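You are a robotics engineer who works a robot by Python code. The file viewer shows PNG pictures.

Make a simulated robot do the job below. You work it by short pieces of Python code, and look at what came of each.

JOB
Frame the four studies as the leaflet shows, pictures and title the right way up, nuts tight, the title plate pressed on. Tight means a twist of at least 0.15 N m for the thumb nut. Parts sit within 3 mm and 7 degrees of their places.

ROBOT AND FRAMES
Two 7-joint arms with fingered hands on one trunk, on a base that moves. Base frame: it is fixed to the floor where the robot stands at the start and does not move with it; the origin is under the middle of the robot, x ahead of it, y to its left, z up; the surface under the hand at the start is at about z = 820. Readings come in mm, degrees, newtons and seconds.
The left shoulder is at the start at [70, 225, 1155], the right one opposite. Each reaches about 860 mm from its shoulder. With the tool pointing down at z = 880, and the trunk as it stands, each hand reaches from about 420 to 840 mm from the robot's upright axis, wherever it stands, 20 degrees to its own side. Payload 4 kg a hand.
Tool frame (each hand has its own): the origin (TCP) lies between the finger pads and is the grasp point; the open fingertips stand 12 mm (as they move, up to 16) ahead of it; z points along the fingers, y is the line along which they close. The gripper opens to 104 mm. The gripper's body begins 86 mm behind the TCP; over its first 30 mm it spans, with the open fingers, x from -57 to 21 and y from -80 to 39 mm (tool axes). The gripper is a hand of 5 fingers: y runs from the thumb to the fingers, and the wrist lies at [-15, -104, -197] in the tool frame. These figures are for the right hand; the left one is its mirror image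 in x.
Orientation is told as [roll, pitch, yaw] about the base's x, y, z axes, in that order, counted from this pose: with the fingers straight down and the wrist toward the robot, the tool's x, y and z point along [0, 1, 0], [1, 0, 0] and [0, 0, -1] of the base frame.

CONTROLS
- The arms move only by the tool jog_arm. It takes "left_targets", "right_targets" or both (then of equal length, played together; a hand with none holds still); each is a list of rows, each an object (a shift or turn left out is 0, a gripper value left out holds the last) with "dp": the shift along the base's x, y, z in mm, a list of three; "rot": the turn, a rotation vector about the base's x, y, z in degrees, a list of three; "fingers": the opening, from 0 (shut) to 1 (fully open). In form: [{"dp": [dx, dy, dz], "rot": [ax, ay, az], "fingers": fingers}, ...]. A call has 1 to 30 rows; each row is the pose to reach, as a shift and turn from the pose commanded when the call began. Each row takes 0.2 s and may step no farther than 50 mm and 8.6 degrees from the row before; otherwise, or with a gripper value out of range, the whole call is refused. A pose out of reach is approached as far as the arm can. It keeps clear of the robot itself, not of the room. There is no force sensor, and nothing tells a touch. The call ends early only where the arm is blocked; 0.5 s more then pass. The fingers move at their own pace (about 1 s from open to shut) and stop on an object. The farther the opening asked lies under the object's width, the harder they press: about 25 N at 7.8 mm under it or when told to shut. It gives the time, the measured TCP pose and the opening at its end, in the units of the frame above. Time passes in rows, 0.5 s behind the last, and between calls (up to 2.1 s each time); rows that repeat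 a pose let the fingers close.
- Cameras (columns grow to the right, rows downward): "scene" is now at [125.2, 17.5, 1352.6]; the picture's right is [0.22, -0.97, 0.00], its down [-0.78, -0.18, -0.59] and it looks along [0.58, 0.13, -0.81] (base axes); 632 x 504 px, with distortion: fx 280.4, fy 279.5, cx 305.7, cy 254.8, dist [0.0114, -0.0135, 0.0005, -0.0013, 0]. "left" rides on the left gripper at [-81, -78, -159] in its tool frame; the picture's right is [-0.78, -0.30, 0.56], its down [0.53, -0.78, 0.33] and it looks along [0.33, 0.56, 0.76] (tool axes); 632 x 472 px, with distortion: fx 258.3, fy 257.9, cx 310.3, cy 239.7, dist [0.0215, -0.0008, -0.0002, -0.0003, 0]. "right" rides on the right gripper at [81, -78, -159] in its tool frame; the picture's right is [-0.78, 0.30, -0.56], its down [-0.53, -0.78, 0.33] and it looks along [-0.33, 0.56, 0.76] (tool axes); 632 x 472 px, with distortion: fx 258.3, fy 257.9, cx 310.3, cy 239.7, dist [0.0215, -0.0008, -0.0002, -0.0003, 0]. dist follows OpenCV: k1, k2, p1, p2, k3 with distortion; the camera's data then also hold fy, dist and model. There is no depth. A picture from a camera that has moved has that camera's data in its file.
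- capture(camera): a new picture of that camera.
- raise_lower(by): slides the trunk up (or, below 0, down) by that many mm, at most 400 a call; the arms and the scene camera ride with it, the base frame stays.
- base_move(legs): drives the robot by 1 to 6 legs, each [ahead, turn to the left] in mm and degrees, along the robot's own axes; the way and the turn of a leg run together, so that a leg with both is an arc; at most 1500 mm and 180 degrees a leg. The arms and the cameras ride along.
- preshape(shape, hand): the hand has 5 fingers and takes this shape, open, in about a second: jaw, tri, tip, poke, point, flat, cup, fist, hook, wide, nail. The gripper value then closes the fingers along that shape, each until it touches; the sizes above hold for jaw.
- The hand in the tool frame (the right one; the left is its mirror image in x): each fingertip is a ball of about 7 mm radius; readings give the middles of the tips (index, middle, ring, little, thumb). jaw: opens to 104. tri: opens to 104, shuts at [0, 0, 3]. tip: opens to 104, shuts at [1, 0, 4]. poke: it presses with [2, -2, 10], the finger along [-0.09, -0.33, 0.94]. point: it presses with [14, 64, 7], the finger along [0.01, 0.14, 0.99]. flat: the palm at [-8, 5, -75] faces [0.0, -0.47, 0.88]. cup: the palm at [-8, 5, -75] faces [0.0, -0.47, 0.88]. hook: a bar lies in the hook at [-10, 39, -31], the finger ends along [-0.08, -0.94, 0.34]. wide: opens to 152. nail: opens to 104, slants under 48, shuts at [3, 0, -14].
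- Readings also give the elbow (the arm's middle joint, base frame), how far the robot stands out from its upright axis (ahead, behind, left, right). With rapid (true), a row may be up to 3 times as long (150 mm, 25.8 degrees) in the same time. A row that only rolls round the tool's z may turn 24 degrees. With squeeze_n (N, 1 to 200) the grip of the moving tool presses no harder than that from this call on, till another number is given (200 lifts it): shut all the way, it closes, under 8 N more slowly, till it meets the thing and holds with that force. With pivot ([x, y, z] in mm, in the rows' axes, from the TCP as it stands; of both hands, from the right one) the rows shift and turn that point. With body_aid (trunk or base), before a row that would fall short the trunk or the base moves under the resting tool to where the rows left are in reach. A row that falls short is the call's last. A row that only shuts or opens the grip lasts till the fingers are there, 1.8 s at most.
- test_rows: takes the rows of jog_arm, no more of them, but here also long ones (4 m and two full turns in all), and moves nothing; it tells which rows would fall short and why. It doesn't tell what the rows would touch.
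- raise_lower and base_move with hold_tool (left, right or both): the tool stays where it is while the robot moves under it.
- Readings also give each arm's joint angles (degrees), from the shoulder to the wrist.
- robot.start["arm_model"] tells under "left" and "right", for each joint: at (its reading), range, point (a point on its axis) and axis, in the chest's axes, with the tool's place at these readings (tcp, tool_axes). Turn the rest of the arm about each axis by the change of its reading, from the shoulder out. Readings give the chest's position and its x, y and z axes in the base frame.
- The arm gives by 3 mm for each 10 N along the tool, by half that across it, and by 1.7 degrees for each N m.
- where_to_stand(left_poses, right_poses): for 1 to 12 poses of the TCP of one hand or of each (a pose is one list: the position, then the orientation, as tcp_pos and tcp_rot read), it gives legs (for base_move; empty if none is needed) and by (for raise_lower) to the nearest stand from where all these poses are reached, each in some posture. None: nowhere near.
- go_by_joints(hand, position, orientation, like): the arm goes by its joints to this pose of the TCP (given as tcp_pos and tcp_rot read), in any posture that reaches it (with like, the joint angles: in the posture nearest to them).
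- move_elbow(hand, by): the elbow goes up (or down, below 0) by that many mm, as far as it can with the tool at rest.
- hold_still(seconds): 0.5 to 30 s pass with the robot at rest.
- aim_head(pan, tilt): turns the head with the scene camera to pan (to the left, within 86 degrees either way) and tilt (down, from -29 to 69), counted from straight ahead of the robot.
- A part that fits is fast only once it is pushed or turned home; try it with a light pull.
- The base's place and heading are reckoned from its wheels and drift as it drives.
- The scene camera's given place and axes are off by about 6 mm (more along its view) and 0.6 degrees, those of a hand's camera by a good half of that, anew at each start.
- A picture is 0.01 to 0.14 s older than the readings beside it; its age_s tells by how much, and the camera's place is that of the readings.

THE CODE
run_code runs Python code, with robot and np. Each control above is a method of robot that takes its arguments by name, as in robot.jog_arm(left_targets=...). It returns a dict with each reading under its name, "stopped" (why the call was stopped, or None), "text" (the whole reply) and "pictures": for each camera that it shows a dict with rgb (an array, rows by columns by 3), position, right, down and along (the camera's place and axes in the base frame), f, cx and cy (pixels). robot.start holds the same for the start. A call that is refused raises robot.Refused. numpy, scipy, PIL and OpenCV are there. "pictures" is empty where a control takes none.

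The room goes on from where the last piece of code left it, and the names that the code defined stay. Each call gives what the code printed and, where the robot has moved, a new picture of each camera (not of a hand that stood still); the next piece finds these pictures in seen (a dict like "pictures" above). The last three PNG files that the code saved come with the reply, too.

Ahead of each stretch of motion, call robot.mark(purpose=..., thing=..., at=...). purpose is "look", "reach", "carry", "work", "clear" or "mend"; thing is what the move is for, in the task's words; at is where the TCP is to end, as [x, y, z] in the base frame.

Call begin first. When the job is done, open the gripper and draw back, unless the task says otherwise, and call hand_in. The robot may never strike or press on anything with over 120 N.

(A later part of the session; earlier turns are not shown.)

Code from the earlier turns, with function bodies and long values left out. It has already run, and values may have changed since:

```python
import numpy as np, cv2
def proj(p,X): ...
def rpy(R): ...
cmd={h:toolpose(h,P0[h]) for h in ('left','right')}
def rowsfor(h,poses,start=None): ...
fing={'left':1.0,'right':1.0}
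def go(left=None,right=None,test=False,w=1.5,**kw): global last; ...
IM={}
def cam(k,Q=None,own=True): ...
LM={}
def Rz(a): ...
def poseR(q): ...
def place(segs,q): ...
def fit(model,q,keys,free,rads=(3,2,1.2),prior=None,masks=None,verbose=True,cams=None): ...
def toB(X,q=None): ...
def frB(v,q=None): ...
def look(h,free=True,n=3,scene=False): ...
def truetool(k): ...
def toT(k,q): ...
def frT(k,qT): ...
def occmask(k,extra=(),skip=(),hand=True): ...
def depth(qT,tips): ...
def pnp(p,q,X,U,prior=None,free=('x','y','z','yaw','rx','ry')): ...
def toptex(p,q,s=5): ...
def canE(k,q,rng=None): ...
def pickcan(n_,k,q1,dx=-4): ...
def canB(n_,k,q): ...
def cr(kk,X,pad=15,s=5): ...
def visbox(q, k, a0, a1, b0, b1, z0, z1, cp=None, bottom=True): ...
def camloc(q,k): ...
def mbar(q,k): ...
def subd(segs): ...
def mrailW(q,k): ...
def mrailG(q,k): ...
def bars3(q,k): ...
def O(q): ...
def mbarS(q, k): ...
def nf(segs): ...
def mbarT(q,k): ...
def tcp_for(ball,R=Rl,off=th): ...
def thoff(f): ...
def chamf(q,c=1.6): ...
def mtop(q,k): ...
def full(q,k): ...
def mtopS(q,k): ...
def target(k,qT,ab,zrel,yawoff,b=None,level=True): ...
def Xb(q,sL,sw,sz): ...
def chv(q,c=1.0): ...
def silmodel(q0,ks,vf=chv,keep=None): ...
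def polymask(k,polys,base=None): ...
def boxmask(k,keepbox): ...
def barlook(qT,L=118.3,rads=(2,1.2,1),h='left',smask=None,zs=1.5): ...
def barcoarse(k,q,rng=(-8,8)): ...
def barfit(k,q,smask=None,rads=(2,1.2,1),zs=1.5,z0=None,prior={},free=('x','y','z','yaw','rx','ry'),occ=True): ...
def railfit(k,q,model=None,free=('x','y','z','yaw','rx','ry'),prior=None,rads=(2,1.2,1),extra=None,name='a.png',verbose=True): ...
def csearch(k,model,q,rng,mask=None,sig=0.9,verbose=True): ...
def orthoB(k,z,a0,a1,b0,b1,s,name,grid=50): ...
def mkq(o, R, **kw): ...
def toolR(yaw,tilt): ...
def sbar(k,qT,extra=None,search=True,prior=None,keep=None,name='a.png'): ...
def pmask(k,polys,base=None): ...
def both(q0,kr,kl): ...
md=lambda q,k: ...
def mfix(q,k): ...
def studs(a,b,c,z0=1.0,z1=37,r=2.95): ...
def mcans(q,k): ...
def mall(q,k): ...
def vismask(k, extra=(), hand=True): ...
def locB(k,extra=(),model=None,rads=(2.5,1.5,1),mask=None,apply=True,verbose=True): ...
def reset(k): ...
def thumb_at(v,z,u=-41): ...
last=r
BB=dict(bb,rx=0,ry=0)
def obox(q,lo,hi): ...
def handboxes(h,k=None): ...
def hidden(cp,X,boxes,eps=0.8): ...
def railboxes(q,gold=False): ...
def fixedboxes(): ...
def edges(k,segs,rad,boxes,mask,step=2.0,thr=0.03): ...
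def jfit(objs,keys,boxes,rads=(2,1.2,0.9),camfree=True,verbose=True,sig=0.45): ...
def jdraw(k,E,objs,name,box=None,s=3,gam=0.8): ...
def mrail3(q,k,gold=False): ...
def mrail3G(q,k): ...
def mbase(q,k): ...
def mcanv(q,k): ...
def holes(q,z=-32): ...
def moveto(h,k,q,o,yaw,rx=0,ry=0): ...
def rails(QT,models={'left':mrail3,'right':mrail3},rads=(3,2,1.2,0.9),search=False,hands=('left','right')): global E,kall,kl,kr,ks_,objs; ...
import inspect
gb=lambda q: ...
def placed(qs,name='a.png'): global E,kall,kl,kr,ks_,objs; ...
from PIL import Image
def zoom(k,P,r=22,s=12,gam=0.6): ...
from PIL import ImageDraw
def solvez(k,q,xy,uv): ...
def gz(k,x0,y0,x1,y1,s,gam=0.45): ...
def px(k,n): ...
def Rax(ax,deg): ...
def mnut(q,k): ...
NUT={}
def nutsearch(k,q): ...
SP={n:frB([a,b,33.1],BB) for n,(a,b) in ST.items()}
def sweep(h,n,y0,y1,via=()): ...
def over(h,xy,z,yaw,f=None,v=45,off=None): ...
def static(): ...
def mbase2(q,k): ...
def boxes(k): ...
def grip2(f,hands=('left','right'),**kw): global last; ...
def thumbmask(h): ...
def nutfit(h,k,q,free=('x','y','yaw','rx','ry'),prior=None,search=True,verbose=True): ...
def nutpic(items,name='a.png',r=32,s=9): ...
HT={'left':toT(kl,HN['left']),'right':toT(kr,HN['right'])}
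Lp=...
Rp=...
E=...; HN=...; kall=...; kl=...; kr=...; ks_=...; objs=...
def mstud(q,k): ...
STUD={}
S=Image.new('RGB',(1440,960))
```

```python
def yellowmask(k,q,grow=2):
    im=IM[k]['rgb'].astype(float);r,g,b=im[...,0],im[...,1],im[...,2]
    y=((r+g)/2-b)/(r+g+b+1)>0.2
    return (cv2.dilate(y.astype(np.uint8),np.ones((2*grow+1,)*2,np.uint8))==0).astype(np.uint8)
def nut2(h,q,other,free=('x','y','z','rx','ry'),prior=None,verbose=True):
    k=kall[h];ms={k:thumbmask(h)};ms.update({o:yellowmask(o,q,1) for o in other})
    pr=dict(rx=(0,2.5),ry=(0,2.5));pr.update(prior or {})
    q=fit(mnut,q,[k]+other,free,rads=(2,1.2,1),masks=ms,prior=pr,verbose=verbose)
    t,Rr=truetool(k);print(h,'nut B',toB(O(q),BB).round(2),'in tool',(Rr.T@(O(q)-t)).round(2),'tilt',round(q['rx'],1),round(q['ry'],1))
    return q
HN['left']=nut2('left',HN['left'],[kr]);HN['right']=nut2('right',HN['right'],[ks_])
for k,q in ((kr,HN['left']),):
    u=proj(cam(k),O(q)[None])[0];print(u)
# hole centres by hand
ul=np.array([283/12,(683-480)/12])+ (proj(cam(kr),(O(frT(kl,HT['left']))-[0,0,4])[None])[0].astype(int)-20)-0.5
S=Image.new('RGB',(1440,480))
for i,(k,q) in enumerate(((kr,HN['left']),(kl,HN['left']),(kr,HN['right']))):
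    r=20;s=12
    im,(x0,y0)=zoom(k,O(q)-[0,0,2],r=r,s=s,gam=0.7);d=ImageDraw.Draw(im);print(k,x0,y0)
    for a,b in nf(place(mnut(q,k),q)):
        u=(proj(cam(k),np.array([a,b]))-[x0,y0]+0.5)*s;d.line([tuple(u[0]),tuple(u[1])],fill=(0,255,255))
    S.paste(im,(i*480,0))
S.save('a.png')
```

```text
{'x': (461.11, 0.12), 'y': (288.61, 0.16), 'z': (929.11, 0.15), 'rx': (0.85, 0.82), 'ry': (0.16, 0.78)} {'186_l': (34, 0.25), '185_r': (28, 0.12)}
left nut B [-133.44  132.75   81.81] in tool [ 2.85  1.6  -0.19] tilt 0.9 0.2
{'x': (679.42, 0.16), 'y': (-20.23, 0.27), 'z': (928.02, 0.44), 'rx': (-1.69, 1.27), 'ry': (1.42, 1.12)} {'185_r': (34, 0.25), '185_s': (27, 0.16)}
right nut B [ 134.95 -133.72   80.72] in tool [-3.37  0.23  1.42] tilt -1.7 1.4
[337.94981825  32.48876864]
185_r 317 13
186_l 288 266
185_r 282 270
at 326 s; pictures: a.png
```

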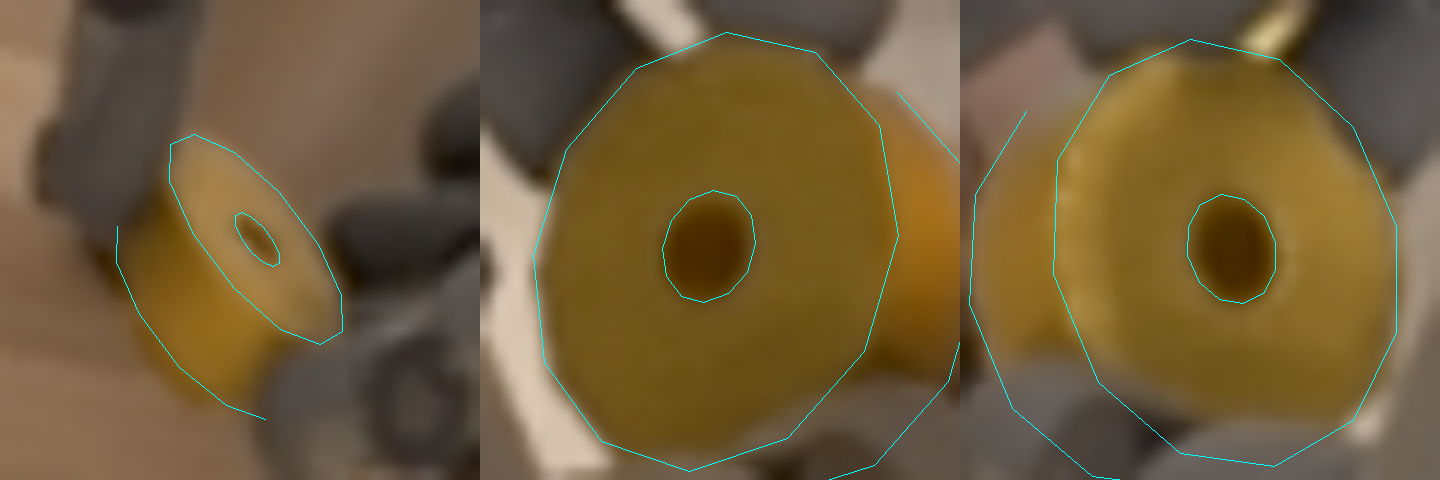

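```python
for h in HN: HN[h]['Tn']=13.3;HN[h]['rh']=3.2
for n in NUT: NUT[n]['Tn']=13.3;NUT[n]['rh']=3.2
HN['left']=nut2('left',HN['left'],[kr]);HN['right']=nut2('right',HN['right'],[ks_],prior=dict(z=(truetool(kr)[0][2]-0.4,0.4)))
SB={'NL':(-132.6,132.9),'FR':(133.2,-133.25),'NR':(-132.85,-132.6),'FL':(133.1,133.2)}
AT={'left':'NL','right':'FR'}
def nutgoal(h,zrel,d=(0,0)):
    return cmd[h][0]+frB([SB[AT[h]][0]+d[0],SB[AT[h]][1]+d[1],zrel],BB)-O(HN[h])
def nutlook(others=None,pic=True,zsig=0.7):
    global kl,kr,ks_,kall,objs,E
    kr=look('right',free=False,scene=True);kl=look('left',free=False);ks_=kr[:-1]+'s';kall={'left':kl,'right':kr}
    objs=static();E=jfit(objs,[kl,kr,ks_],boxes,rads=(2,1.2,0.9),verbose=False)
    others=others or {'left':[kr],'right':[ks_]}
    for h in others:
        oo=[{'l':kl,'r':kr,'s':ks_}[o[-1]] for o in others[h]]
        q=frT(kall[h],HT[h]);q=dict(q,rx=0,ry=0);z0=q['z']
        q=csearch(kall[h],mnut,q,dict(u=(3,1),v=(3,1),yaw=(12.5,5)),mask=thumbmask(h),verbose=False)
        HN[h]=nut2(h,q,oo,free=('x','y','z','yaw','rx','ry'),prior=dict(z=(z0,zsig)),verbose=False)
        print('   off stud',(toB(O(HN[h]),BB)[:2]-SB[AT[h]]).round(2),'tool z',truetool(kall[h])[0][2].round(1),'yaw',round(HN[h]['yaw']%30,1))
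    if pic:
        S=Image.new('RGB',(1280,1280 if len(others)>1 else 640))
        for j,h in enumerate(others):
            for i,k in enumerate([kall[h],{'l':kl,'r':kr,'s':ks_}[others[h][0][-1]]]):
                r=32 if i==0 else 20;s=320//r;q=HN[h]
                im,(x0,y0)=zoom(k,O(q)-[0,0,5],r=r,s=s,gam=0.7);d=ImageDraw.Draw(im)
                for a,b in nf(place(mnut(q,k),q)):
                    u=(proj(cam(k),np.array([a,b]))-[x0,y0]+0.5)*s;d.line([tuple(u[0]),tuple(u[1])],fill=(0,255,255))
                S.paste(im,(i*640,j*640))
        S.save('a.png')
HT={h:toT(kall[h],HN[h]) for h in HN}
G={h:nutgoal(h,56.5) for h in HN};print({h:(G[h]-cmd[h][0]).round(1) for h in G})
go(**{h:[(G[h]+[0,0,8],cmd[h][1],0,8),(G[h],cmd[h][1],0,4)] for h in G})
nutlook()
```

```text
{'x': (460.91, 0.1), 'y': (288.85, 0.16), 'z': (929.0, 0.16), 'rx': (0.94, 0.87), 'ry': (-0.56, 0.8)} {'186_l': (28, 0.12), '185_r': (27, 0.1)}
left nut B [-133.67  132.95   81.7 ] in tool [ 3.14  1.51 -0.08] tilt 0.9 -0.6
{'x': (679.4, 0.13), 'y': (-20.42, 0.2), 'z': (928.54, 0.3), 'rx': (-2.3, 1.27), 'ry': (-0.2, 1.07)} {'185_r': (29, 0.2), '185_s': (27, 0.14)}
right nut B [ 134.97 -133.92   81.24] in tool [-3.29  0.05  0.9 ] tilt -2.3 -0.2
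{'left': array([  1. ,  -0.2, -25.2]), 'right': array([ -1.6,   1. , -24.7])}
left cmd [461.5 284.7 902.8] [-0.1  0.2 21.9] read [462.1, 286.0, 903.2] [0.0, 0.1, 21.9] grip 20.4 q [-27.9, 35.0, -7.4, 138.9, -2.4, -78.7, 52.8] t 327.5
right cmd [673.  -19.  903.5] [ -0.1   0.5 112.3] read [673.3, -18.0, 904.4] [-0.2, 0.5, 112.2] grip 17.5 q [68.2, 16.8, -88.8, 59.4, 111.8, -64.9, -81.3] t 327.5
187_r tool [672.39 -19.36 904.13] [ -0.14   0.5  112.15] cmd-meas [ 0.66  0.32 -0.67] [-0.03  0.07  0.19] tips [[5.4, 15.2, 4.0], [-11.3, 15.6, 3.9], [-26.0, 9.3, 0.1], [-41.7, 11.8, -12.8], [0.6, -18.5, 3.1]] w 17.5
188_l tool [463.19 285.54 902.31] [-0.09  0.12 21.87] cmd-meas [-1.66 -0.83  0.44] [-0.07  0.09  0.06] tips [[-5.9, 17.1, 4.3], [10.7, 17.5, 4.1], [28.2, 12.2, -0.5], [41.6, 13.9, -11.8], [-0.3, -18.0, 3.1]] w 20.4
left nut B [-132.28  132.4    56.42] in tool [3.17 1.55 0.02] tilt 1.2 -0.5
   off stud [ 0.32 -0.5 ] tool z 903.7 yaw 28.2
right nut B [ 132.04 -132.29   56.12] in tool [-3.58  0.37  1.07] tilt -1.9 -1.9
   off stud [-1.16  0.96] tool z 904.5 yaw 25.6
at 327 s; pictures: scene, right, left, a.png
```

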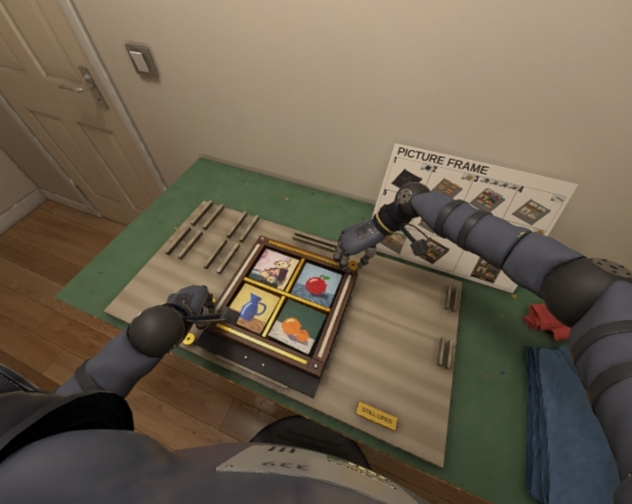

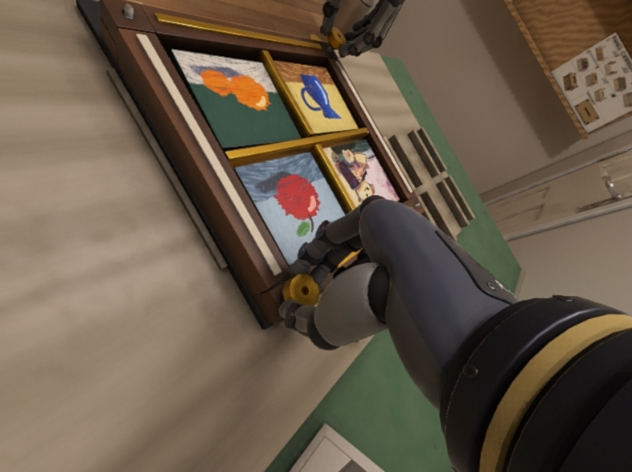

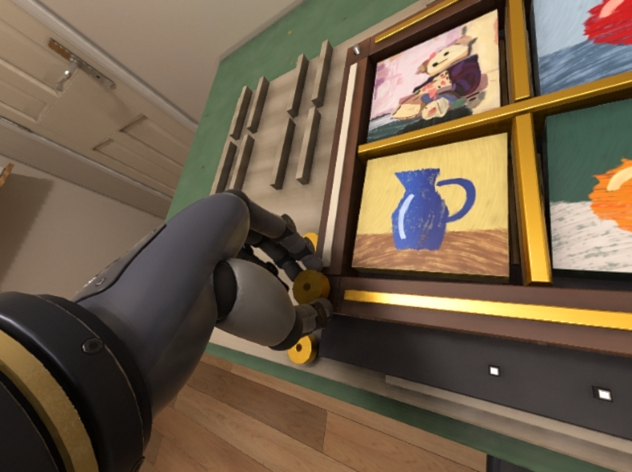

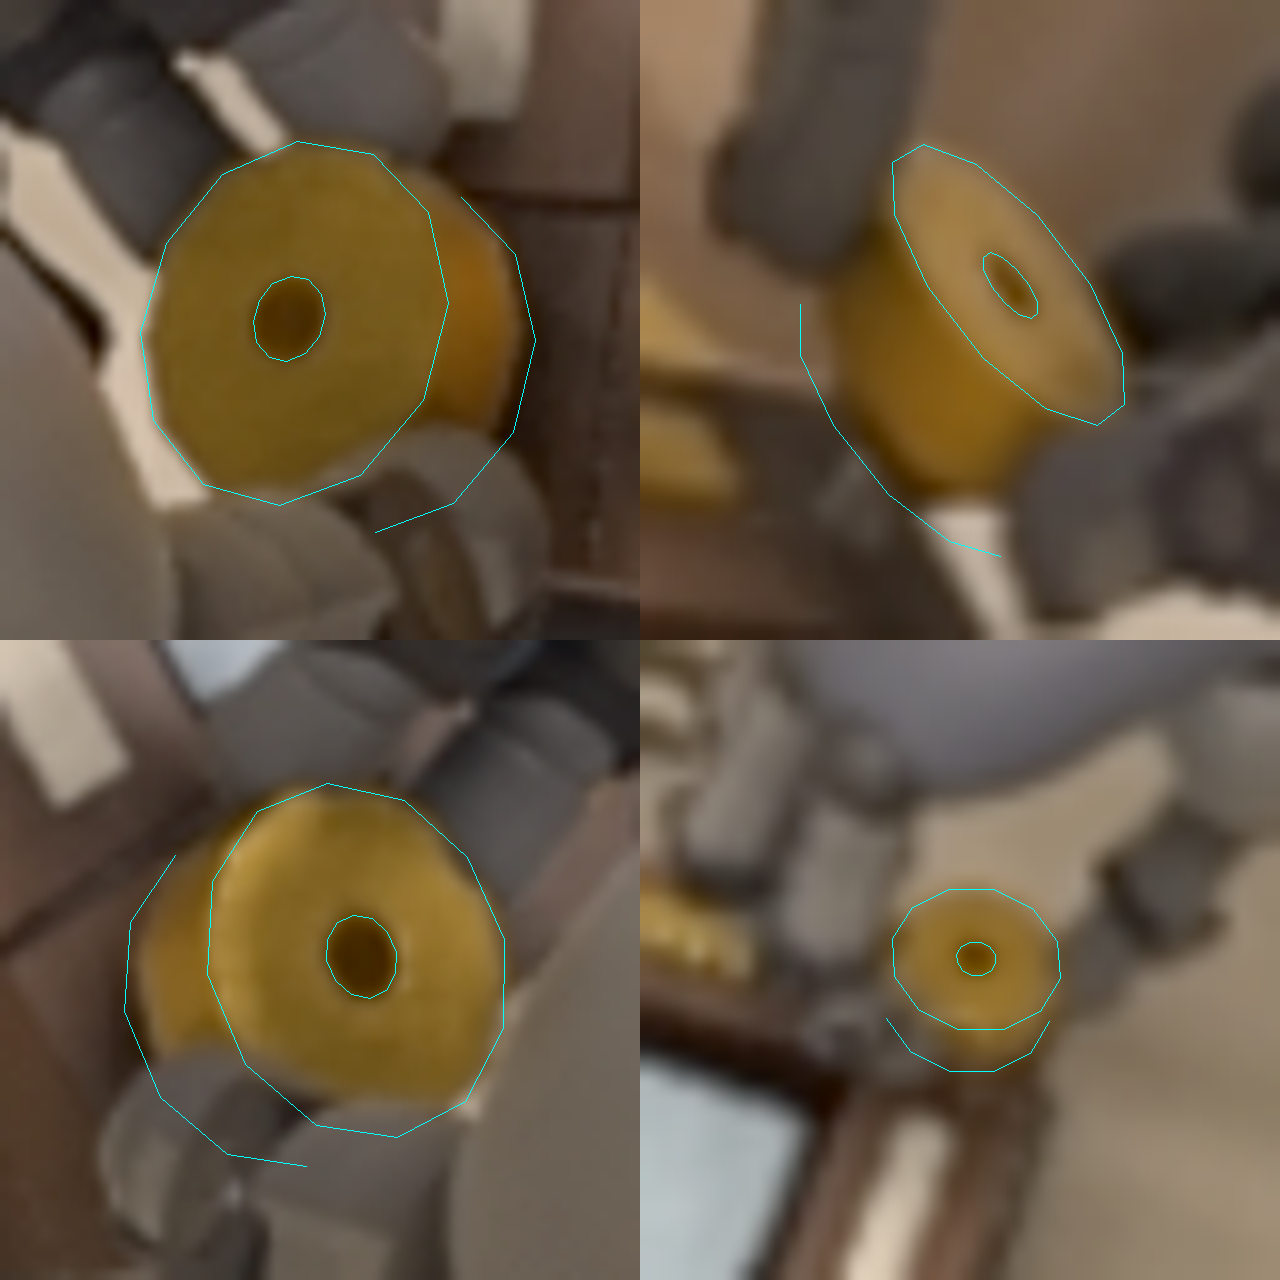

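```python
for h in HN: HN[h]['Tn']=11.0
HT={h:toT(kall[h],HN[h]) for h in HN}
G={h:nutgoal(h,50.3) for h in HN};print({h:(G[h]-cmd[h][0]).round(1) for h in G})
go(**{h:[(G[h]+[0,0,5.5],cmd[h][1],0,1.2),(G[h],cmd[h][1],0,1.4)] for h in G})
nutlook(zsig=1.5)
```

```text
{'left': array([-0.2,  0.5, -6.1]), 'right': array([ 1. , -1.1, -5.8])}
left cmd [461.3 285.3 896.6] [-0.1  0.2 21.9] read [462.3, 285.8, 898.6] [0.0, -0.1, 21.8] grip 20.3 q [-28.0, 34.7, -7.7, 138.0, -3.0, -77.6, 52.9] t 329.4
right cmd [674.  -20.2 897.6] [ -0.1   0.5 112.3] read [674.4, -20.3, 900.0] [-0.3, 0.4, 112.3] grip 17.5 q [68.5, 16.4, -90.4, 58.3, 113.4, -64.0, -82.6] t 329.4
189_r tool [673.24 -20.35 900.3 ] [ -0.27   0.36 112.18] cmd-meas [ 0.77  0.16 -2.66] [-0.2   0.13  0.17] tips [[5.8, 13.9, 4.2], [-11.0, 15.0, 2.4], [-26.0, 9.3, 0.1], [-41.7, 11.8, -12.8], [0.4, -17.7, 3.4]] w 17.5
190_l tool [461.74 287.16 897.66] [ 0.04 -0.01 21.95] cmd-meas [-0.44 -1.9  -1.03] [-0.23  0.17 -0.03] tips [[-5.5, 16.2, 3.8], [11.3, 17.8, 4.2], [28.2, 12.2, -0.5], [41.6, 13.9, -11.8], [-0.3, -18.0, 3.1]] w 20.3
left nut B [-132.13  132.35   52.71] in tool [ 2.06  0.52 -2.26] tilt 0.9 -2.0
   off stud [ 0.47 -0.55] tool z 897.7 yaw 2.6
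right nut B [ 133.25 -133.06   52.03] in tool [-3.49  0.31  0.88] tilt 0.1 -1.2
   off stud [0.05 0.19] tool z 900.2 yaw 12.0
at 329 s; pictures: scene, right, left, a.png
```

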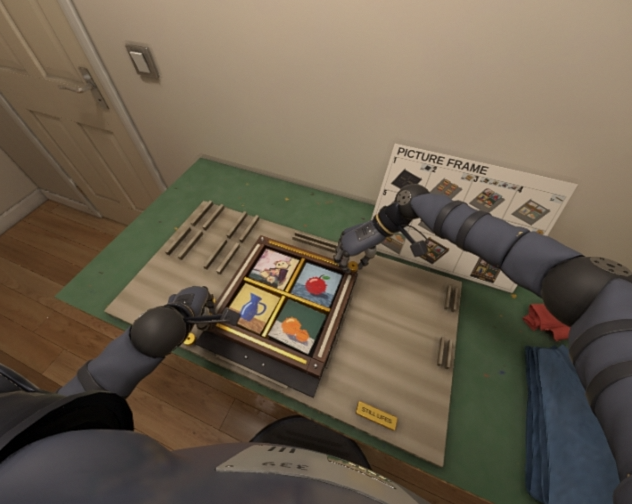

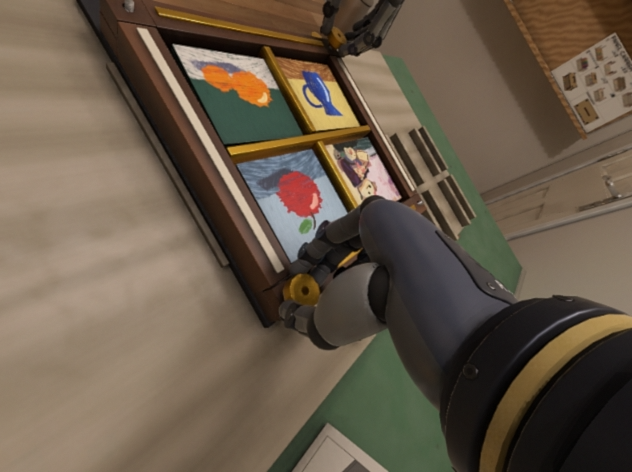

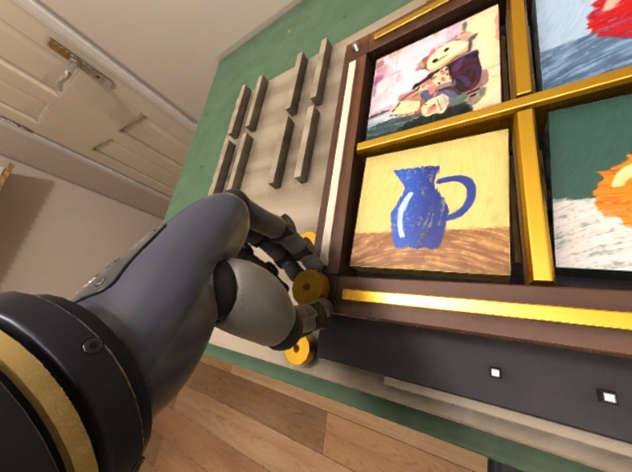

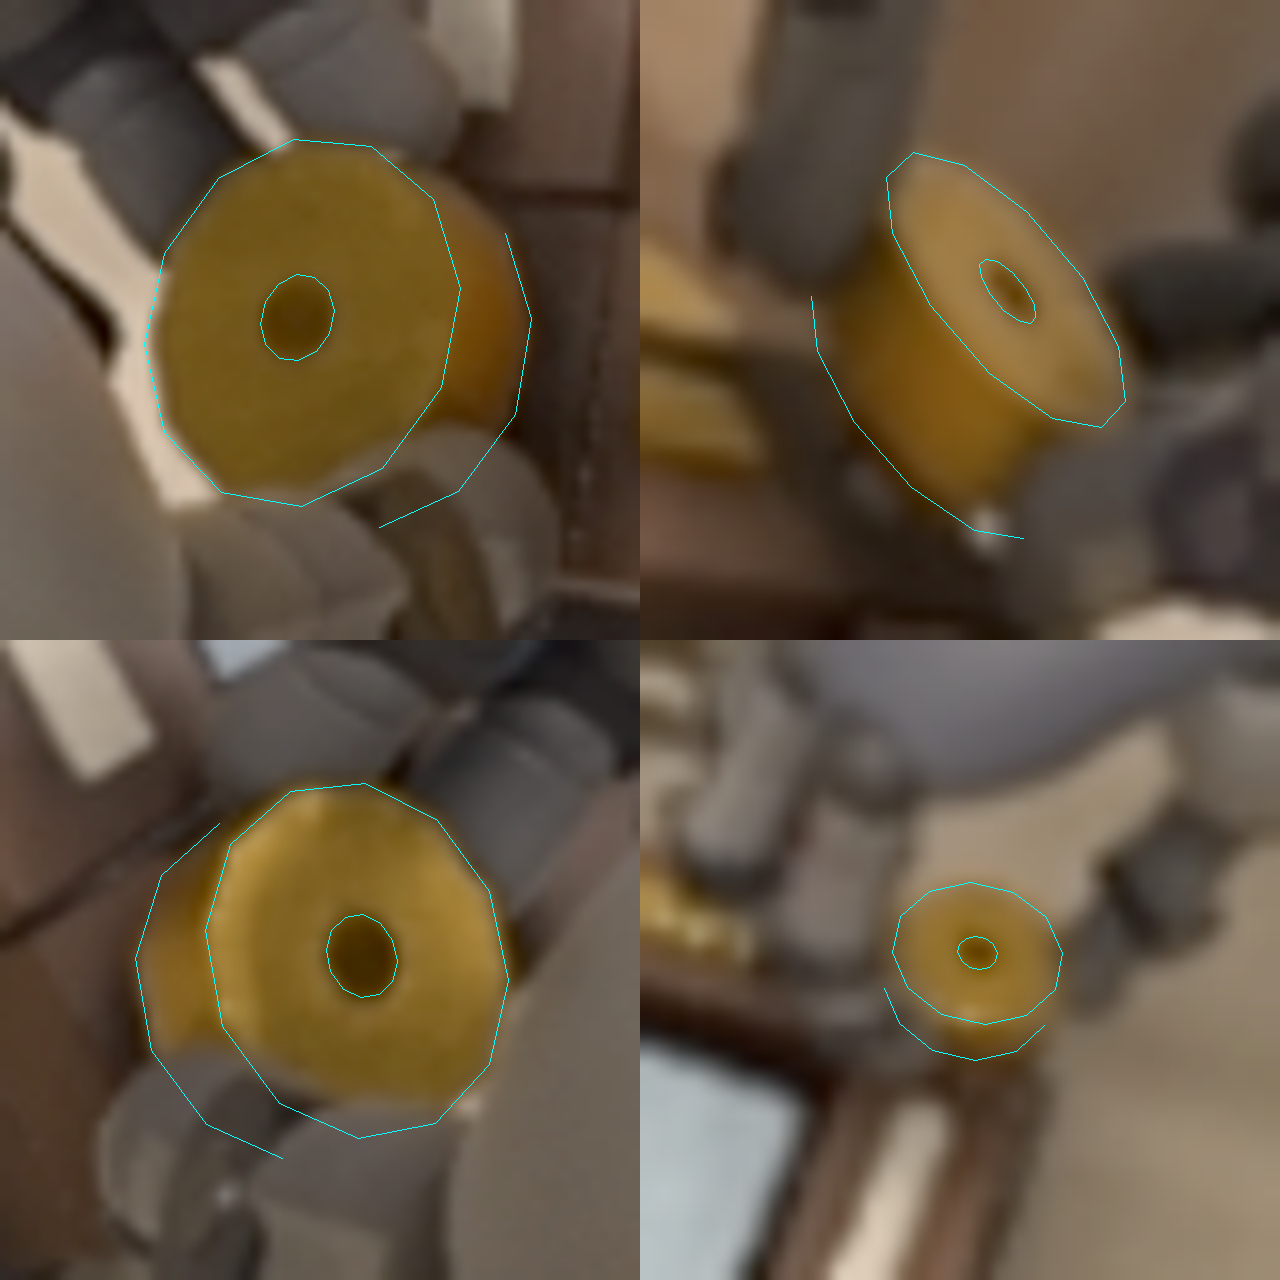

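```python
PIV={'left':np.array([2.8,1.0,0]),'right':np.array([-3.3,0.1,0])}
def arc(h,deg,dz=0,f=None,n=None,dxy=(0,0)):
    p,Rc=cmd[h];c=p+Rc@PIV[h];n=n or max(1,int(np.ceil(abs(deg)/8)));out=[]
    for i in range(1,n+1):
        Rn=Rz(deg*i/n)@Rc;out.append((c-Rn@PIV[h]+np.array([dxy[0],dxy[1],dz])*i/n,Rn,fing[h] if f is None else f))
    return out
def play(seq,test=False,**kw):
    global last
    n=max(len(v) for v in seq.values());seq={h:v+[v[-1]]*(n-len(v)) for h,v in seq.items()}
    args={h+'_targets':rowsfor(h,v) for h,v in seq.items()}
    if test: t=robot.test_rows(**args)['text'];print(t.split('\n')[0]);return t.startswith('every')
    r=robot.jog_arm(**args,**kw);last=r
    for h,v in seq.items():
        cmd[h]=(np.array(v[-1][0]),v[-1][1]);fing[h]=float(v[-1][2])
        print(h,'cmd',cmd[h][0].round(1),rpy(cmd[h][1]).round(1),'read',r[h+'_tcp_pos'],r[h+'_tcp_rot'],'grip',r[h+'_grip_width'],'t',r['t'])
    if r['stopped']: print('STOPPED',r['stopped']);print(r['text'])
    return r
robot.mark(purpose='work',thing='screw the thumb nuts on',at=[float(v) for v in cmd['right'][0]])
HT={h:toT(kall[h],HN[h]) for h in HN}
play({'left':arc('left',-50,0.0),'right':arc('right',-50,0.0)})
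nutlook(zsig=1.5)
```

```text
left cmd [459.  286.2 896.6] [ -0.1   0.2 -28.1] read [458.8, 287.8, 898.2] [0.0, 0.3, -28.4] grip 19.8 t 331.2
right cmd [674.1 -17.4 897.6] [-0.1  0.5 62.3] read [674.2, -16.9, 899.3] [0.1, 0.2, 62.5] grip 17.5 t 331.2
191_r tool [673.26 -16.79 899.9 ] [ 0.11  0.03 62.44] cmd-meas [ 0.81 -0.61 -2.26] [-0.5   0.06 -0.09] tips [[5.8, 13.9, 4.2], [-11.2, 16.2, 3.0], [-26.0, 9.3, 0.1], [-41.7, 11.8, -12.8], [-1.2, -18.5, 3.0]] w 17.5
192_l tool [460.27 287.32 898.04] [  0.     0.34 -28.33] cmd-meas [-1.28 -1.09 -1.41] [-0.15 -0.04  0.25] tips [[-5.5, 16.2, 3.8], [11.3, 17.8, 4.2], [28.2, 12.2, -0.5], [41.6, 13.9, -11.8], [-1.1, -17.0, 2.7]] w 19.8
left nut B [-132.41  132.76   52.92] in tool [ 2.1   0.56 -2.05] tilt 0.6 -1.7
   off stud [ 0.19 -0.14] tool z 898.2 yaw 14.5
right nut B [ 132.35 -133.25   52.12] in tool [-3.74  0.08  0.26] tilt 1.2 -2.2
   off stud [-0.85  0.  ] tool z 899.7 yaw 26.7
at 331 s; pictures: scene, right, left, a.png
```

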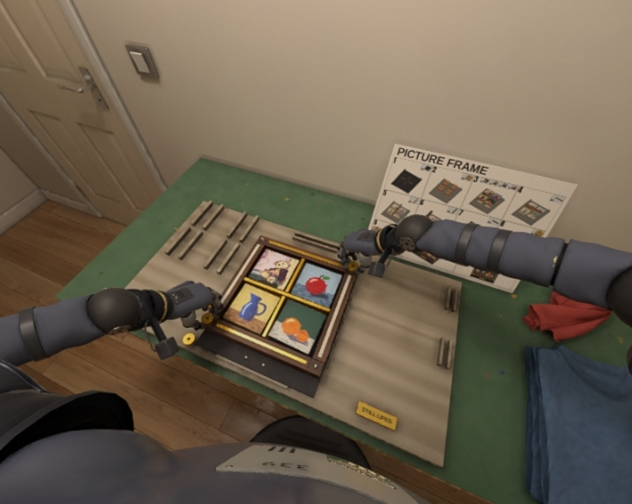

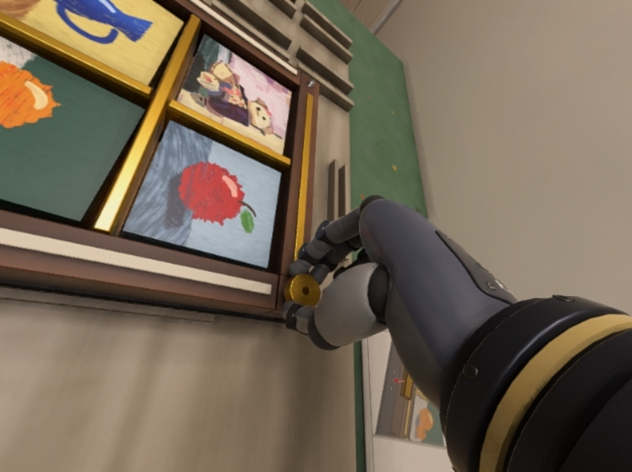

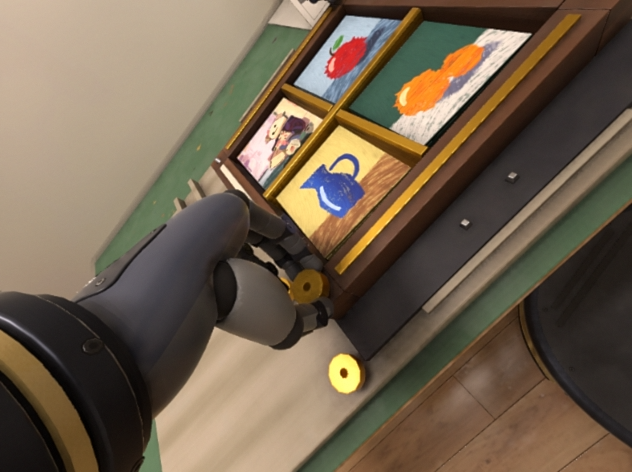

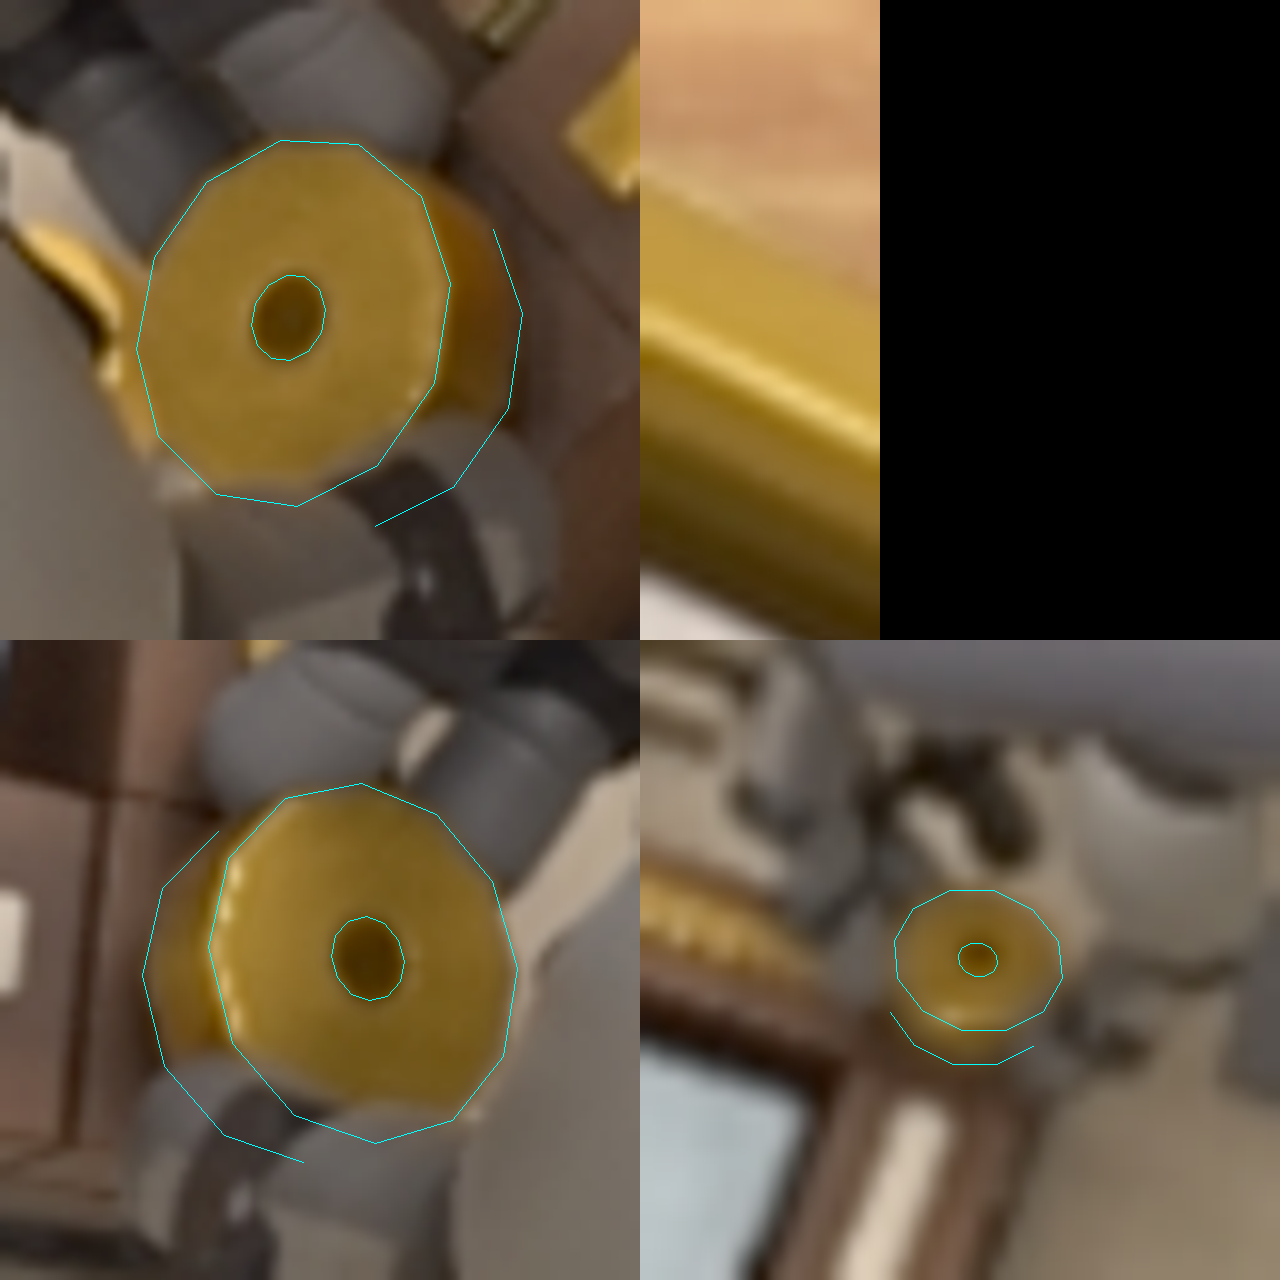

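```python
HT={h:toT(kall[h],HN[h]) for h in HN}
sq={'left':arc('left',-84,-0.5,n=12),'right':arc('right',-92,-0.5,n=12)}
if play(sq,test=True):
    play(sq)
    nutlook(others={'left':['s'],'right':['l']},zsig=1.5)
```

```text
every row is in reach
left cmd [459.  290.2 896.1] [  -0.1    0.2 -112.1] read [458.4, 291.6, 898.5] [-0.2, 0.2, -112.2] grip 19.5 t 334.2
right cmd [678.6 -15.9 897.1] [ -0.1   0.5 -29.7] read [679.6, -15.1, 899.3] [0.2, 0.1, -29.6] grip 17.6 t 334.2
193_r tool [678.65 -16.96 899.93] [  0.38   0.03 -29.79] cmd-meas [-0.08  1.03 -2.79] [-0.16  0.63  0.14] tips [[6.4, 14.9, 4.8], [-11.2, 16.2, 3.0], [-26.0, 9.3, 0.1], [-41.7, 11.8, -12.8], [0.5, -18.2, 3.6]] w 17.6
194_l tool [458.19 291.58 897.14] [  -0.22    0.12 -112.25] cmd-meas [ 0.78 -1.37 -1.  ] [ 0.07 -0.14  0.18] tips [[-5.5, 16.2, 3.8], [11.1, 17.4, 4.2], [28.2, 12.2, -0.5], [41.6, 13.9, -11.8], [0.7, -17.3, 3.1]] w 19.5
left nut B [-132.39  133.21   53.42] in tool [ 2.53  1.14 -2.77] tilt -0.6 -0.1
   off stud [0.21 0.31] tool z 897.9 yaw 12.2
right nut B [ 132.22 -132.45   53.46] in tool [-2.89  0.13 -0.18] tilt 2.0 -1.7
   off stud [-0.98  0.8 ] tool z 900.6 yaw 20.7
at 334 s; pictures: scene, right, left, a.png
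```

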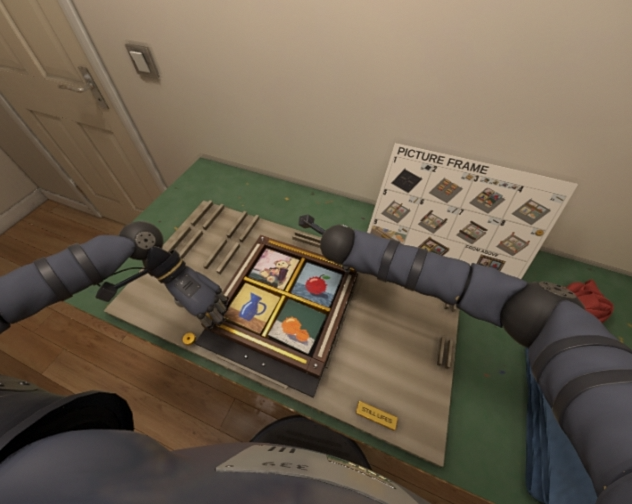

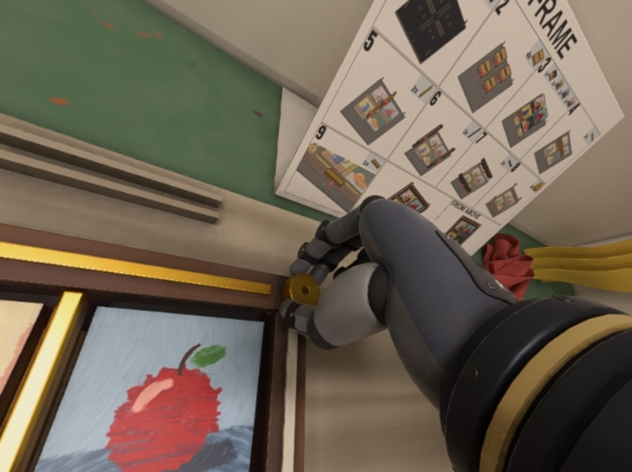

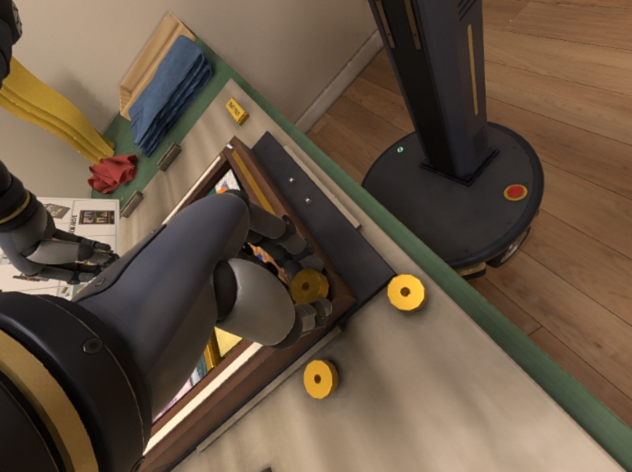

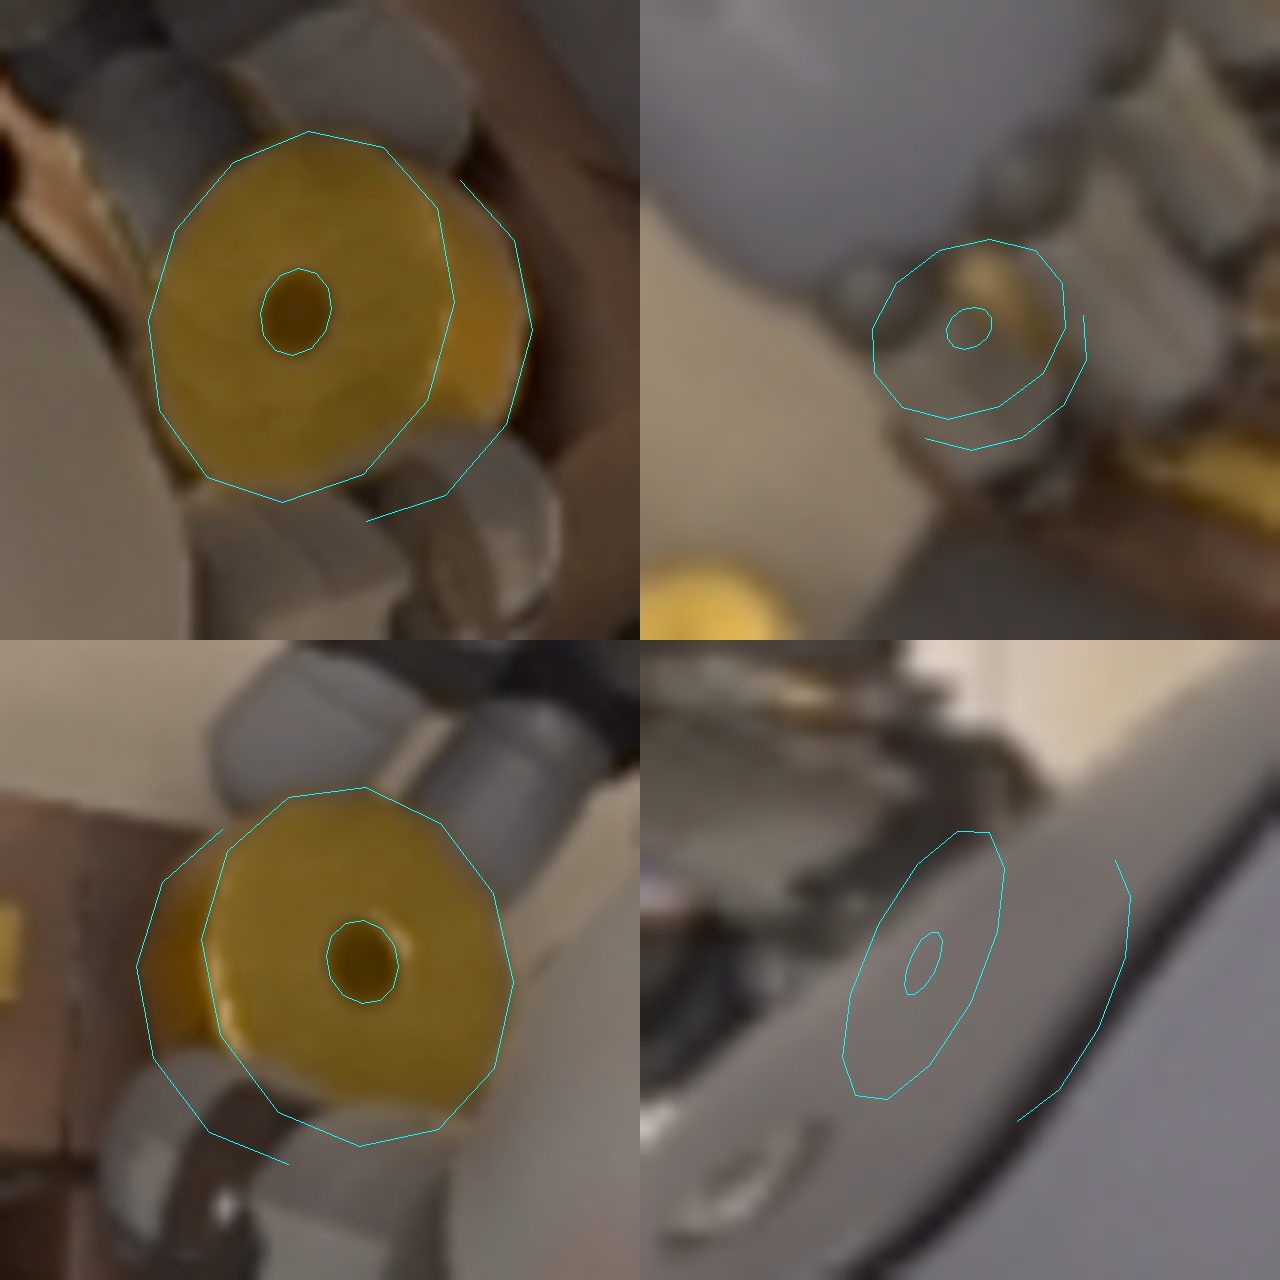

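```python
HT={h:toT(kall[h],HN[h]) for h in HN}
z0={h:last[h+'_tcp_pos'][2] for h in HN}
play({h:[(cmd[h][0]+[0,0,d],cmd[h][1],0) for d in (2.5,5.0)] for h in HN})
nutlook(others={'left':['s'],'right':['l']},zsig=2.5,pic=False)
def holepx(k,q):
    u=proj(cam(k),O(q)[None])[0];return u.round(2)
for h,ks in (('left',('194_l',kl)),('right',('193_r',kr))): print(h,[truetool(k)[0].round(1) for k in ks])
S=Image.new('RGB',(1280,1280))
for i,(k,x0) in enumerate((('194_l',280),(kl,280),('193_r',270),(kr,270))): S.paste(gz(k,x0,258,x0+64,322,10,0.7),((i%2)*640,(i//2)*640))
S.save('a.png')
```

```text
left cmd [459.  290.2 901.1] [  -0.1    0.2 -112.1] read [458.2, 291.7, 899.4] [-0.3, 0.1, -112.3] grip 19.5 t 334.9
right cmd [678.6 -15.9 902.1] [ -0.1   0.5 -29.7] read [678.8, -15.6, 900.2] [-0.1, 0.5, -29.7] grip 17.5 t 334.9
195_r tool [679.93 -15.8  899.7 ] [ -0.02   0.47 -29.76] cmd-meas [-1.35 -0.12  2.44] [-0.03  0.06  0.1 ] tips [[6.4, 14.9, 4.8], [-11.2, 15.3, 4.2], [-26.0, 9.3, 0.1], [-41.7, 11.8, -12.8], [0.5, -18.2, 3.6]] w 17.5
196_l tool [460.35 292.64 897.54] [  -0.37    0.1  -112.21] cmd-meas [-1.38 -2.43  3.6 ] [ 0.02 -0.29  0.14] tips [[-5.5, 16.2, 3.8], [11.1, 17.4, 4.2], [28.2, 12.2, -0.5], [41.6, 13.9, -11.8], [0.0, -16.8, 3.2]] w 19.5
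left nut B [-132.71  133.67   53.32] in tool [ 2.22  0.87 -2.54] tilt -0.4 -1.8
   off stud [-0.11  0.77] tool z 898.1 yaw 17.1
right nut B [ 132.22 -132.12   53.79] in tool [-2.6  -0.16  0.02] tilt 1.5 -1.4
   off stud [-0.98  1.13] tool z 901.1 yaw 21.4
left [array([460.3, 290.9, 897.9]), array([460.2, 291. , 898.1])]
right [array([678.3, -15.9, 900.6]), array([678.4, -16. , 901.1])]
at 335 s; pictures: scene, a.png
```

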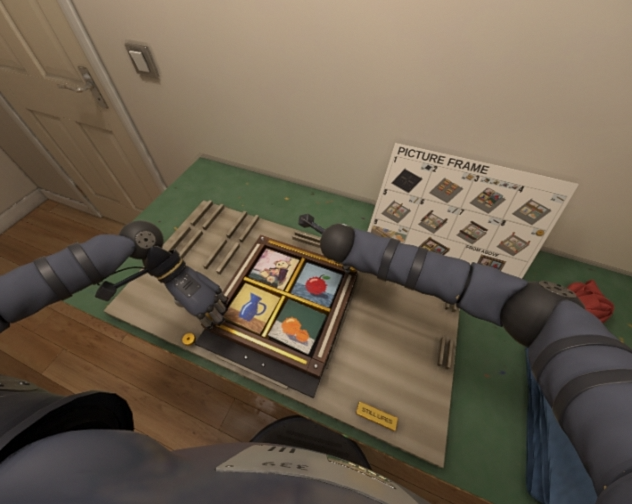

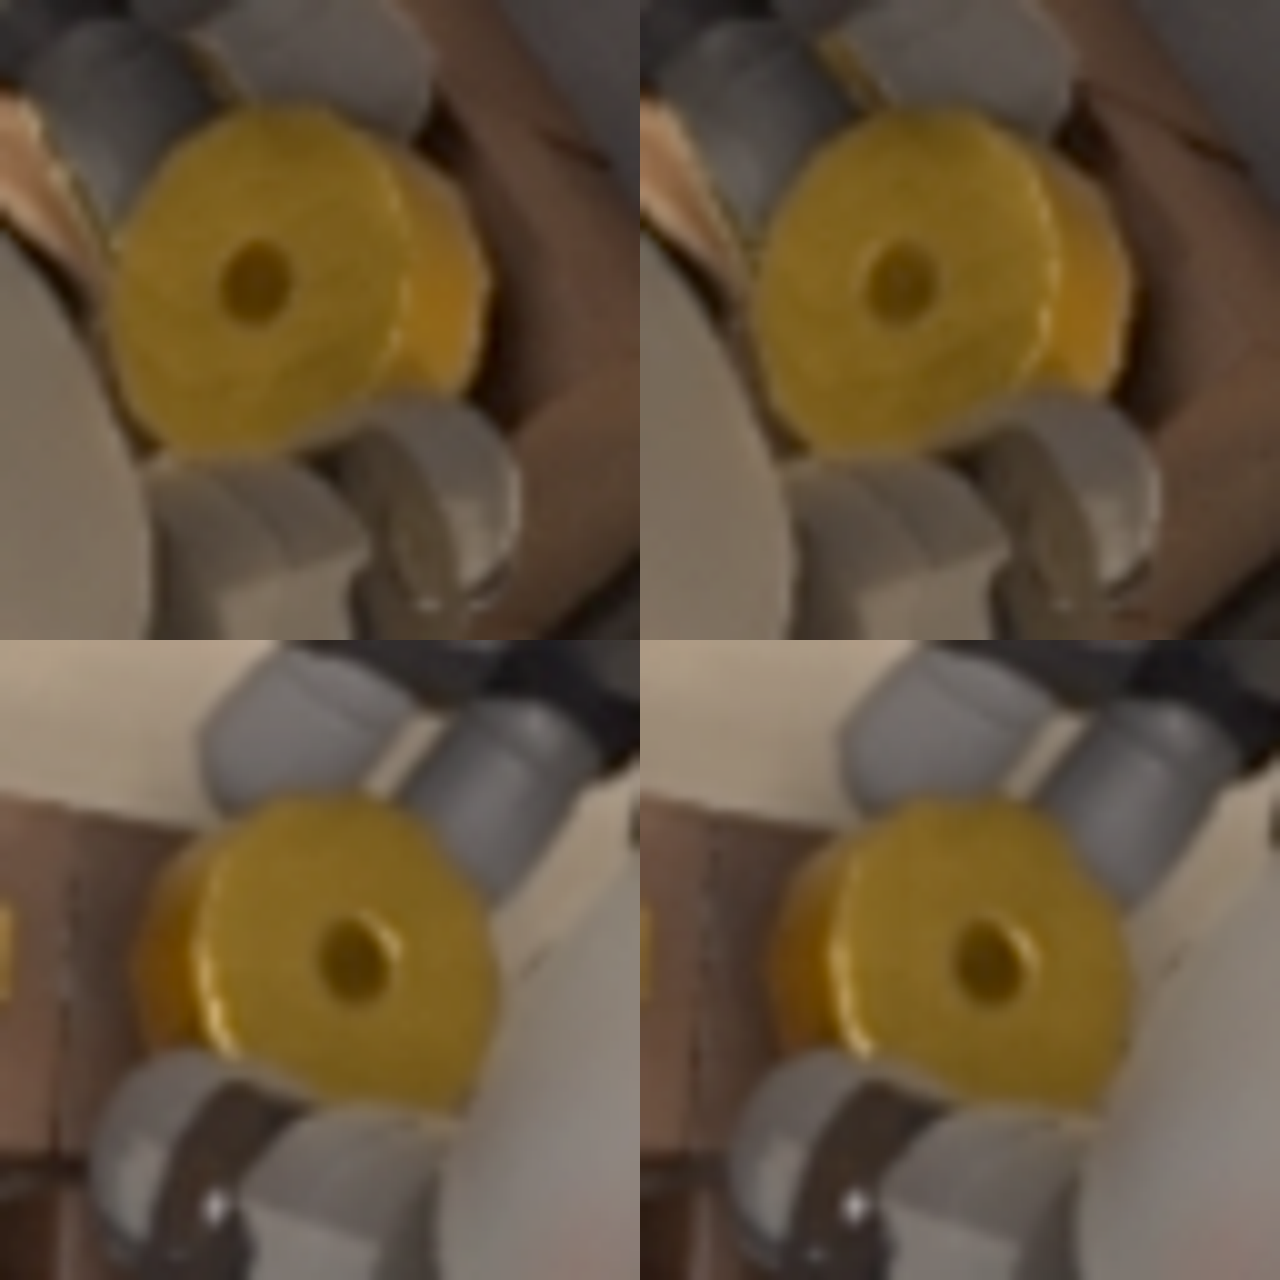

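```python
CN={h:(cmd[h][0]+cmd[h][1]@PIV[h]) for h in HN};RB={h:Rz(-rpy(cmd[h][1])[2])@cmd[h][1] for h in HN}
YR={'left':(24,-116),'right':(114,-34)};TURN={'left':134.,'right':142.}
def npose(h,yaw,z,f):
    Rn=Rz(yaw)@RB[h];return (np.r_[CN[h][:2],z]-Rn@PIV[h],Rn,f)
def cycle(h,z,n=8,fo=0.34,fc=0.08,dz=-0.4,y=None):
    y0=rpy(cmd[h][1])[2] if y is None else y;hi,lo=YR[h];zs=cmd[h][0][2] if y is None else z+0.0
    s=[npose(h,y0,zs,fo)]
    s+=[npose(h,y0+(hi-y0)*i/n,zs+(z-zs)*min(1,2*i/n),fo) for i in range(1,n+1)]
    s+=[npose(h,hi,z,fc)]
    s+=[npose(h,hi+(lo-hi)*i/n,z+dz*i/n,fc) for i in range(1,n+1)]
    return s
sq={'left':cycle('left',899.2),'right':cycle('right',897.8)}
if play(sq,test=True):
    try: play(sq)
    except robot.Refused as e: print('refused',e)
```

```text
every row is in reach
left cmd [459.1 290.4 898.8] [  -0.1    0.2 -116. ] read [458.9, 292.0, 899.3] [0.2, 0.4, -116.2] grip 22.4 t 341.6
right cmd [678.8 -16.1 897.4] [ -0.1   0.5 -34. ] read [678.8, -16.0, 896.9] [-0.1, 0.2, -34.5] grip 17.1 t 341.6
at 342 s; pictures: scene, right, left
```

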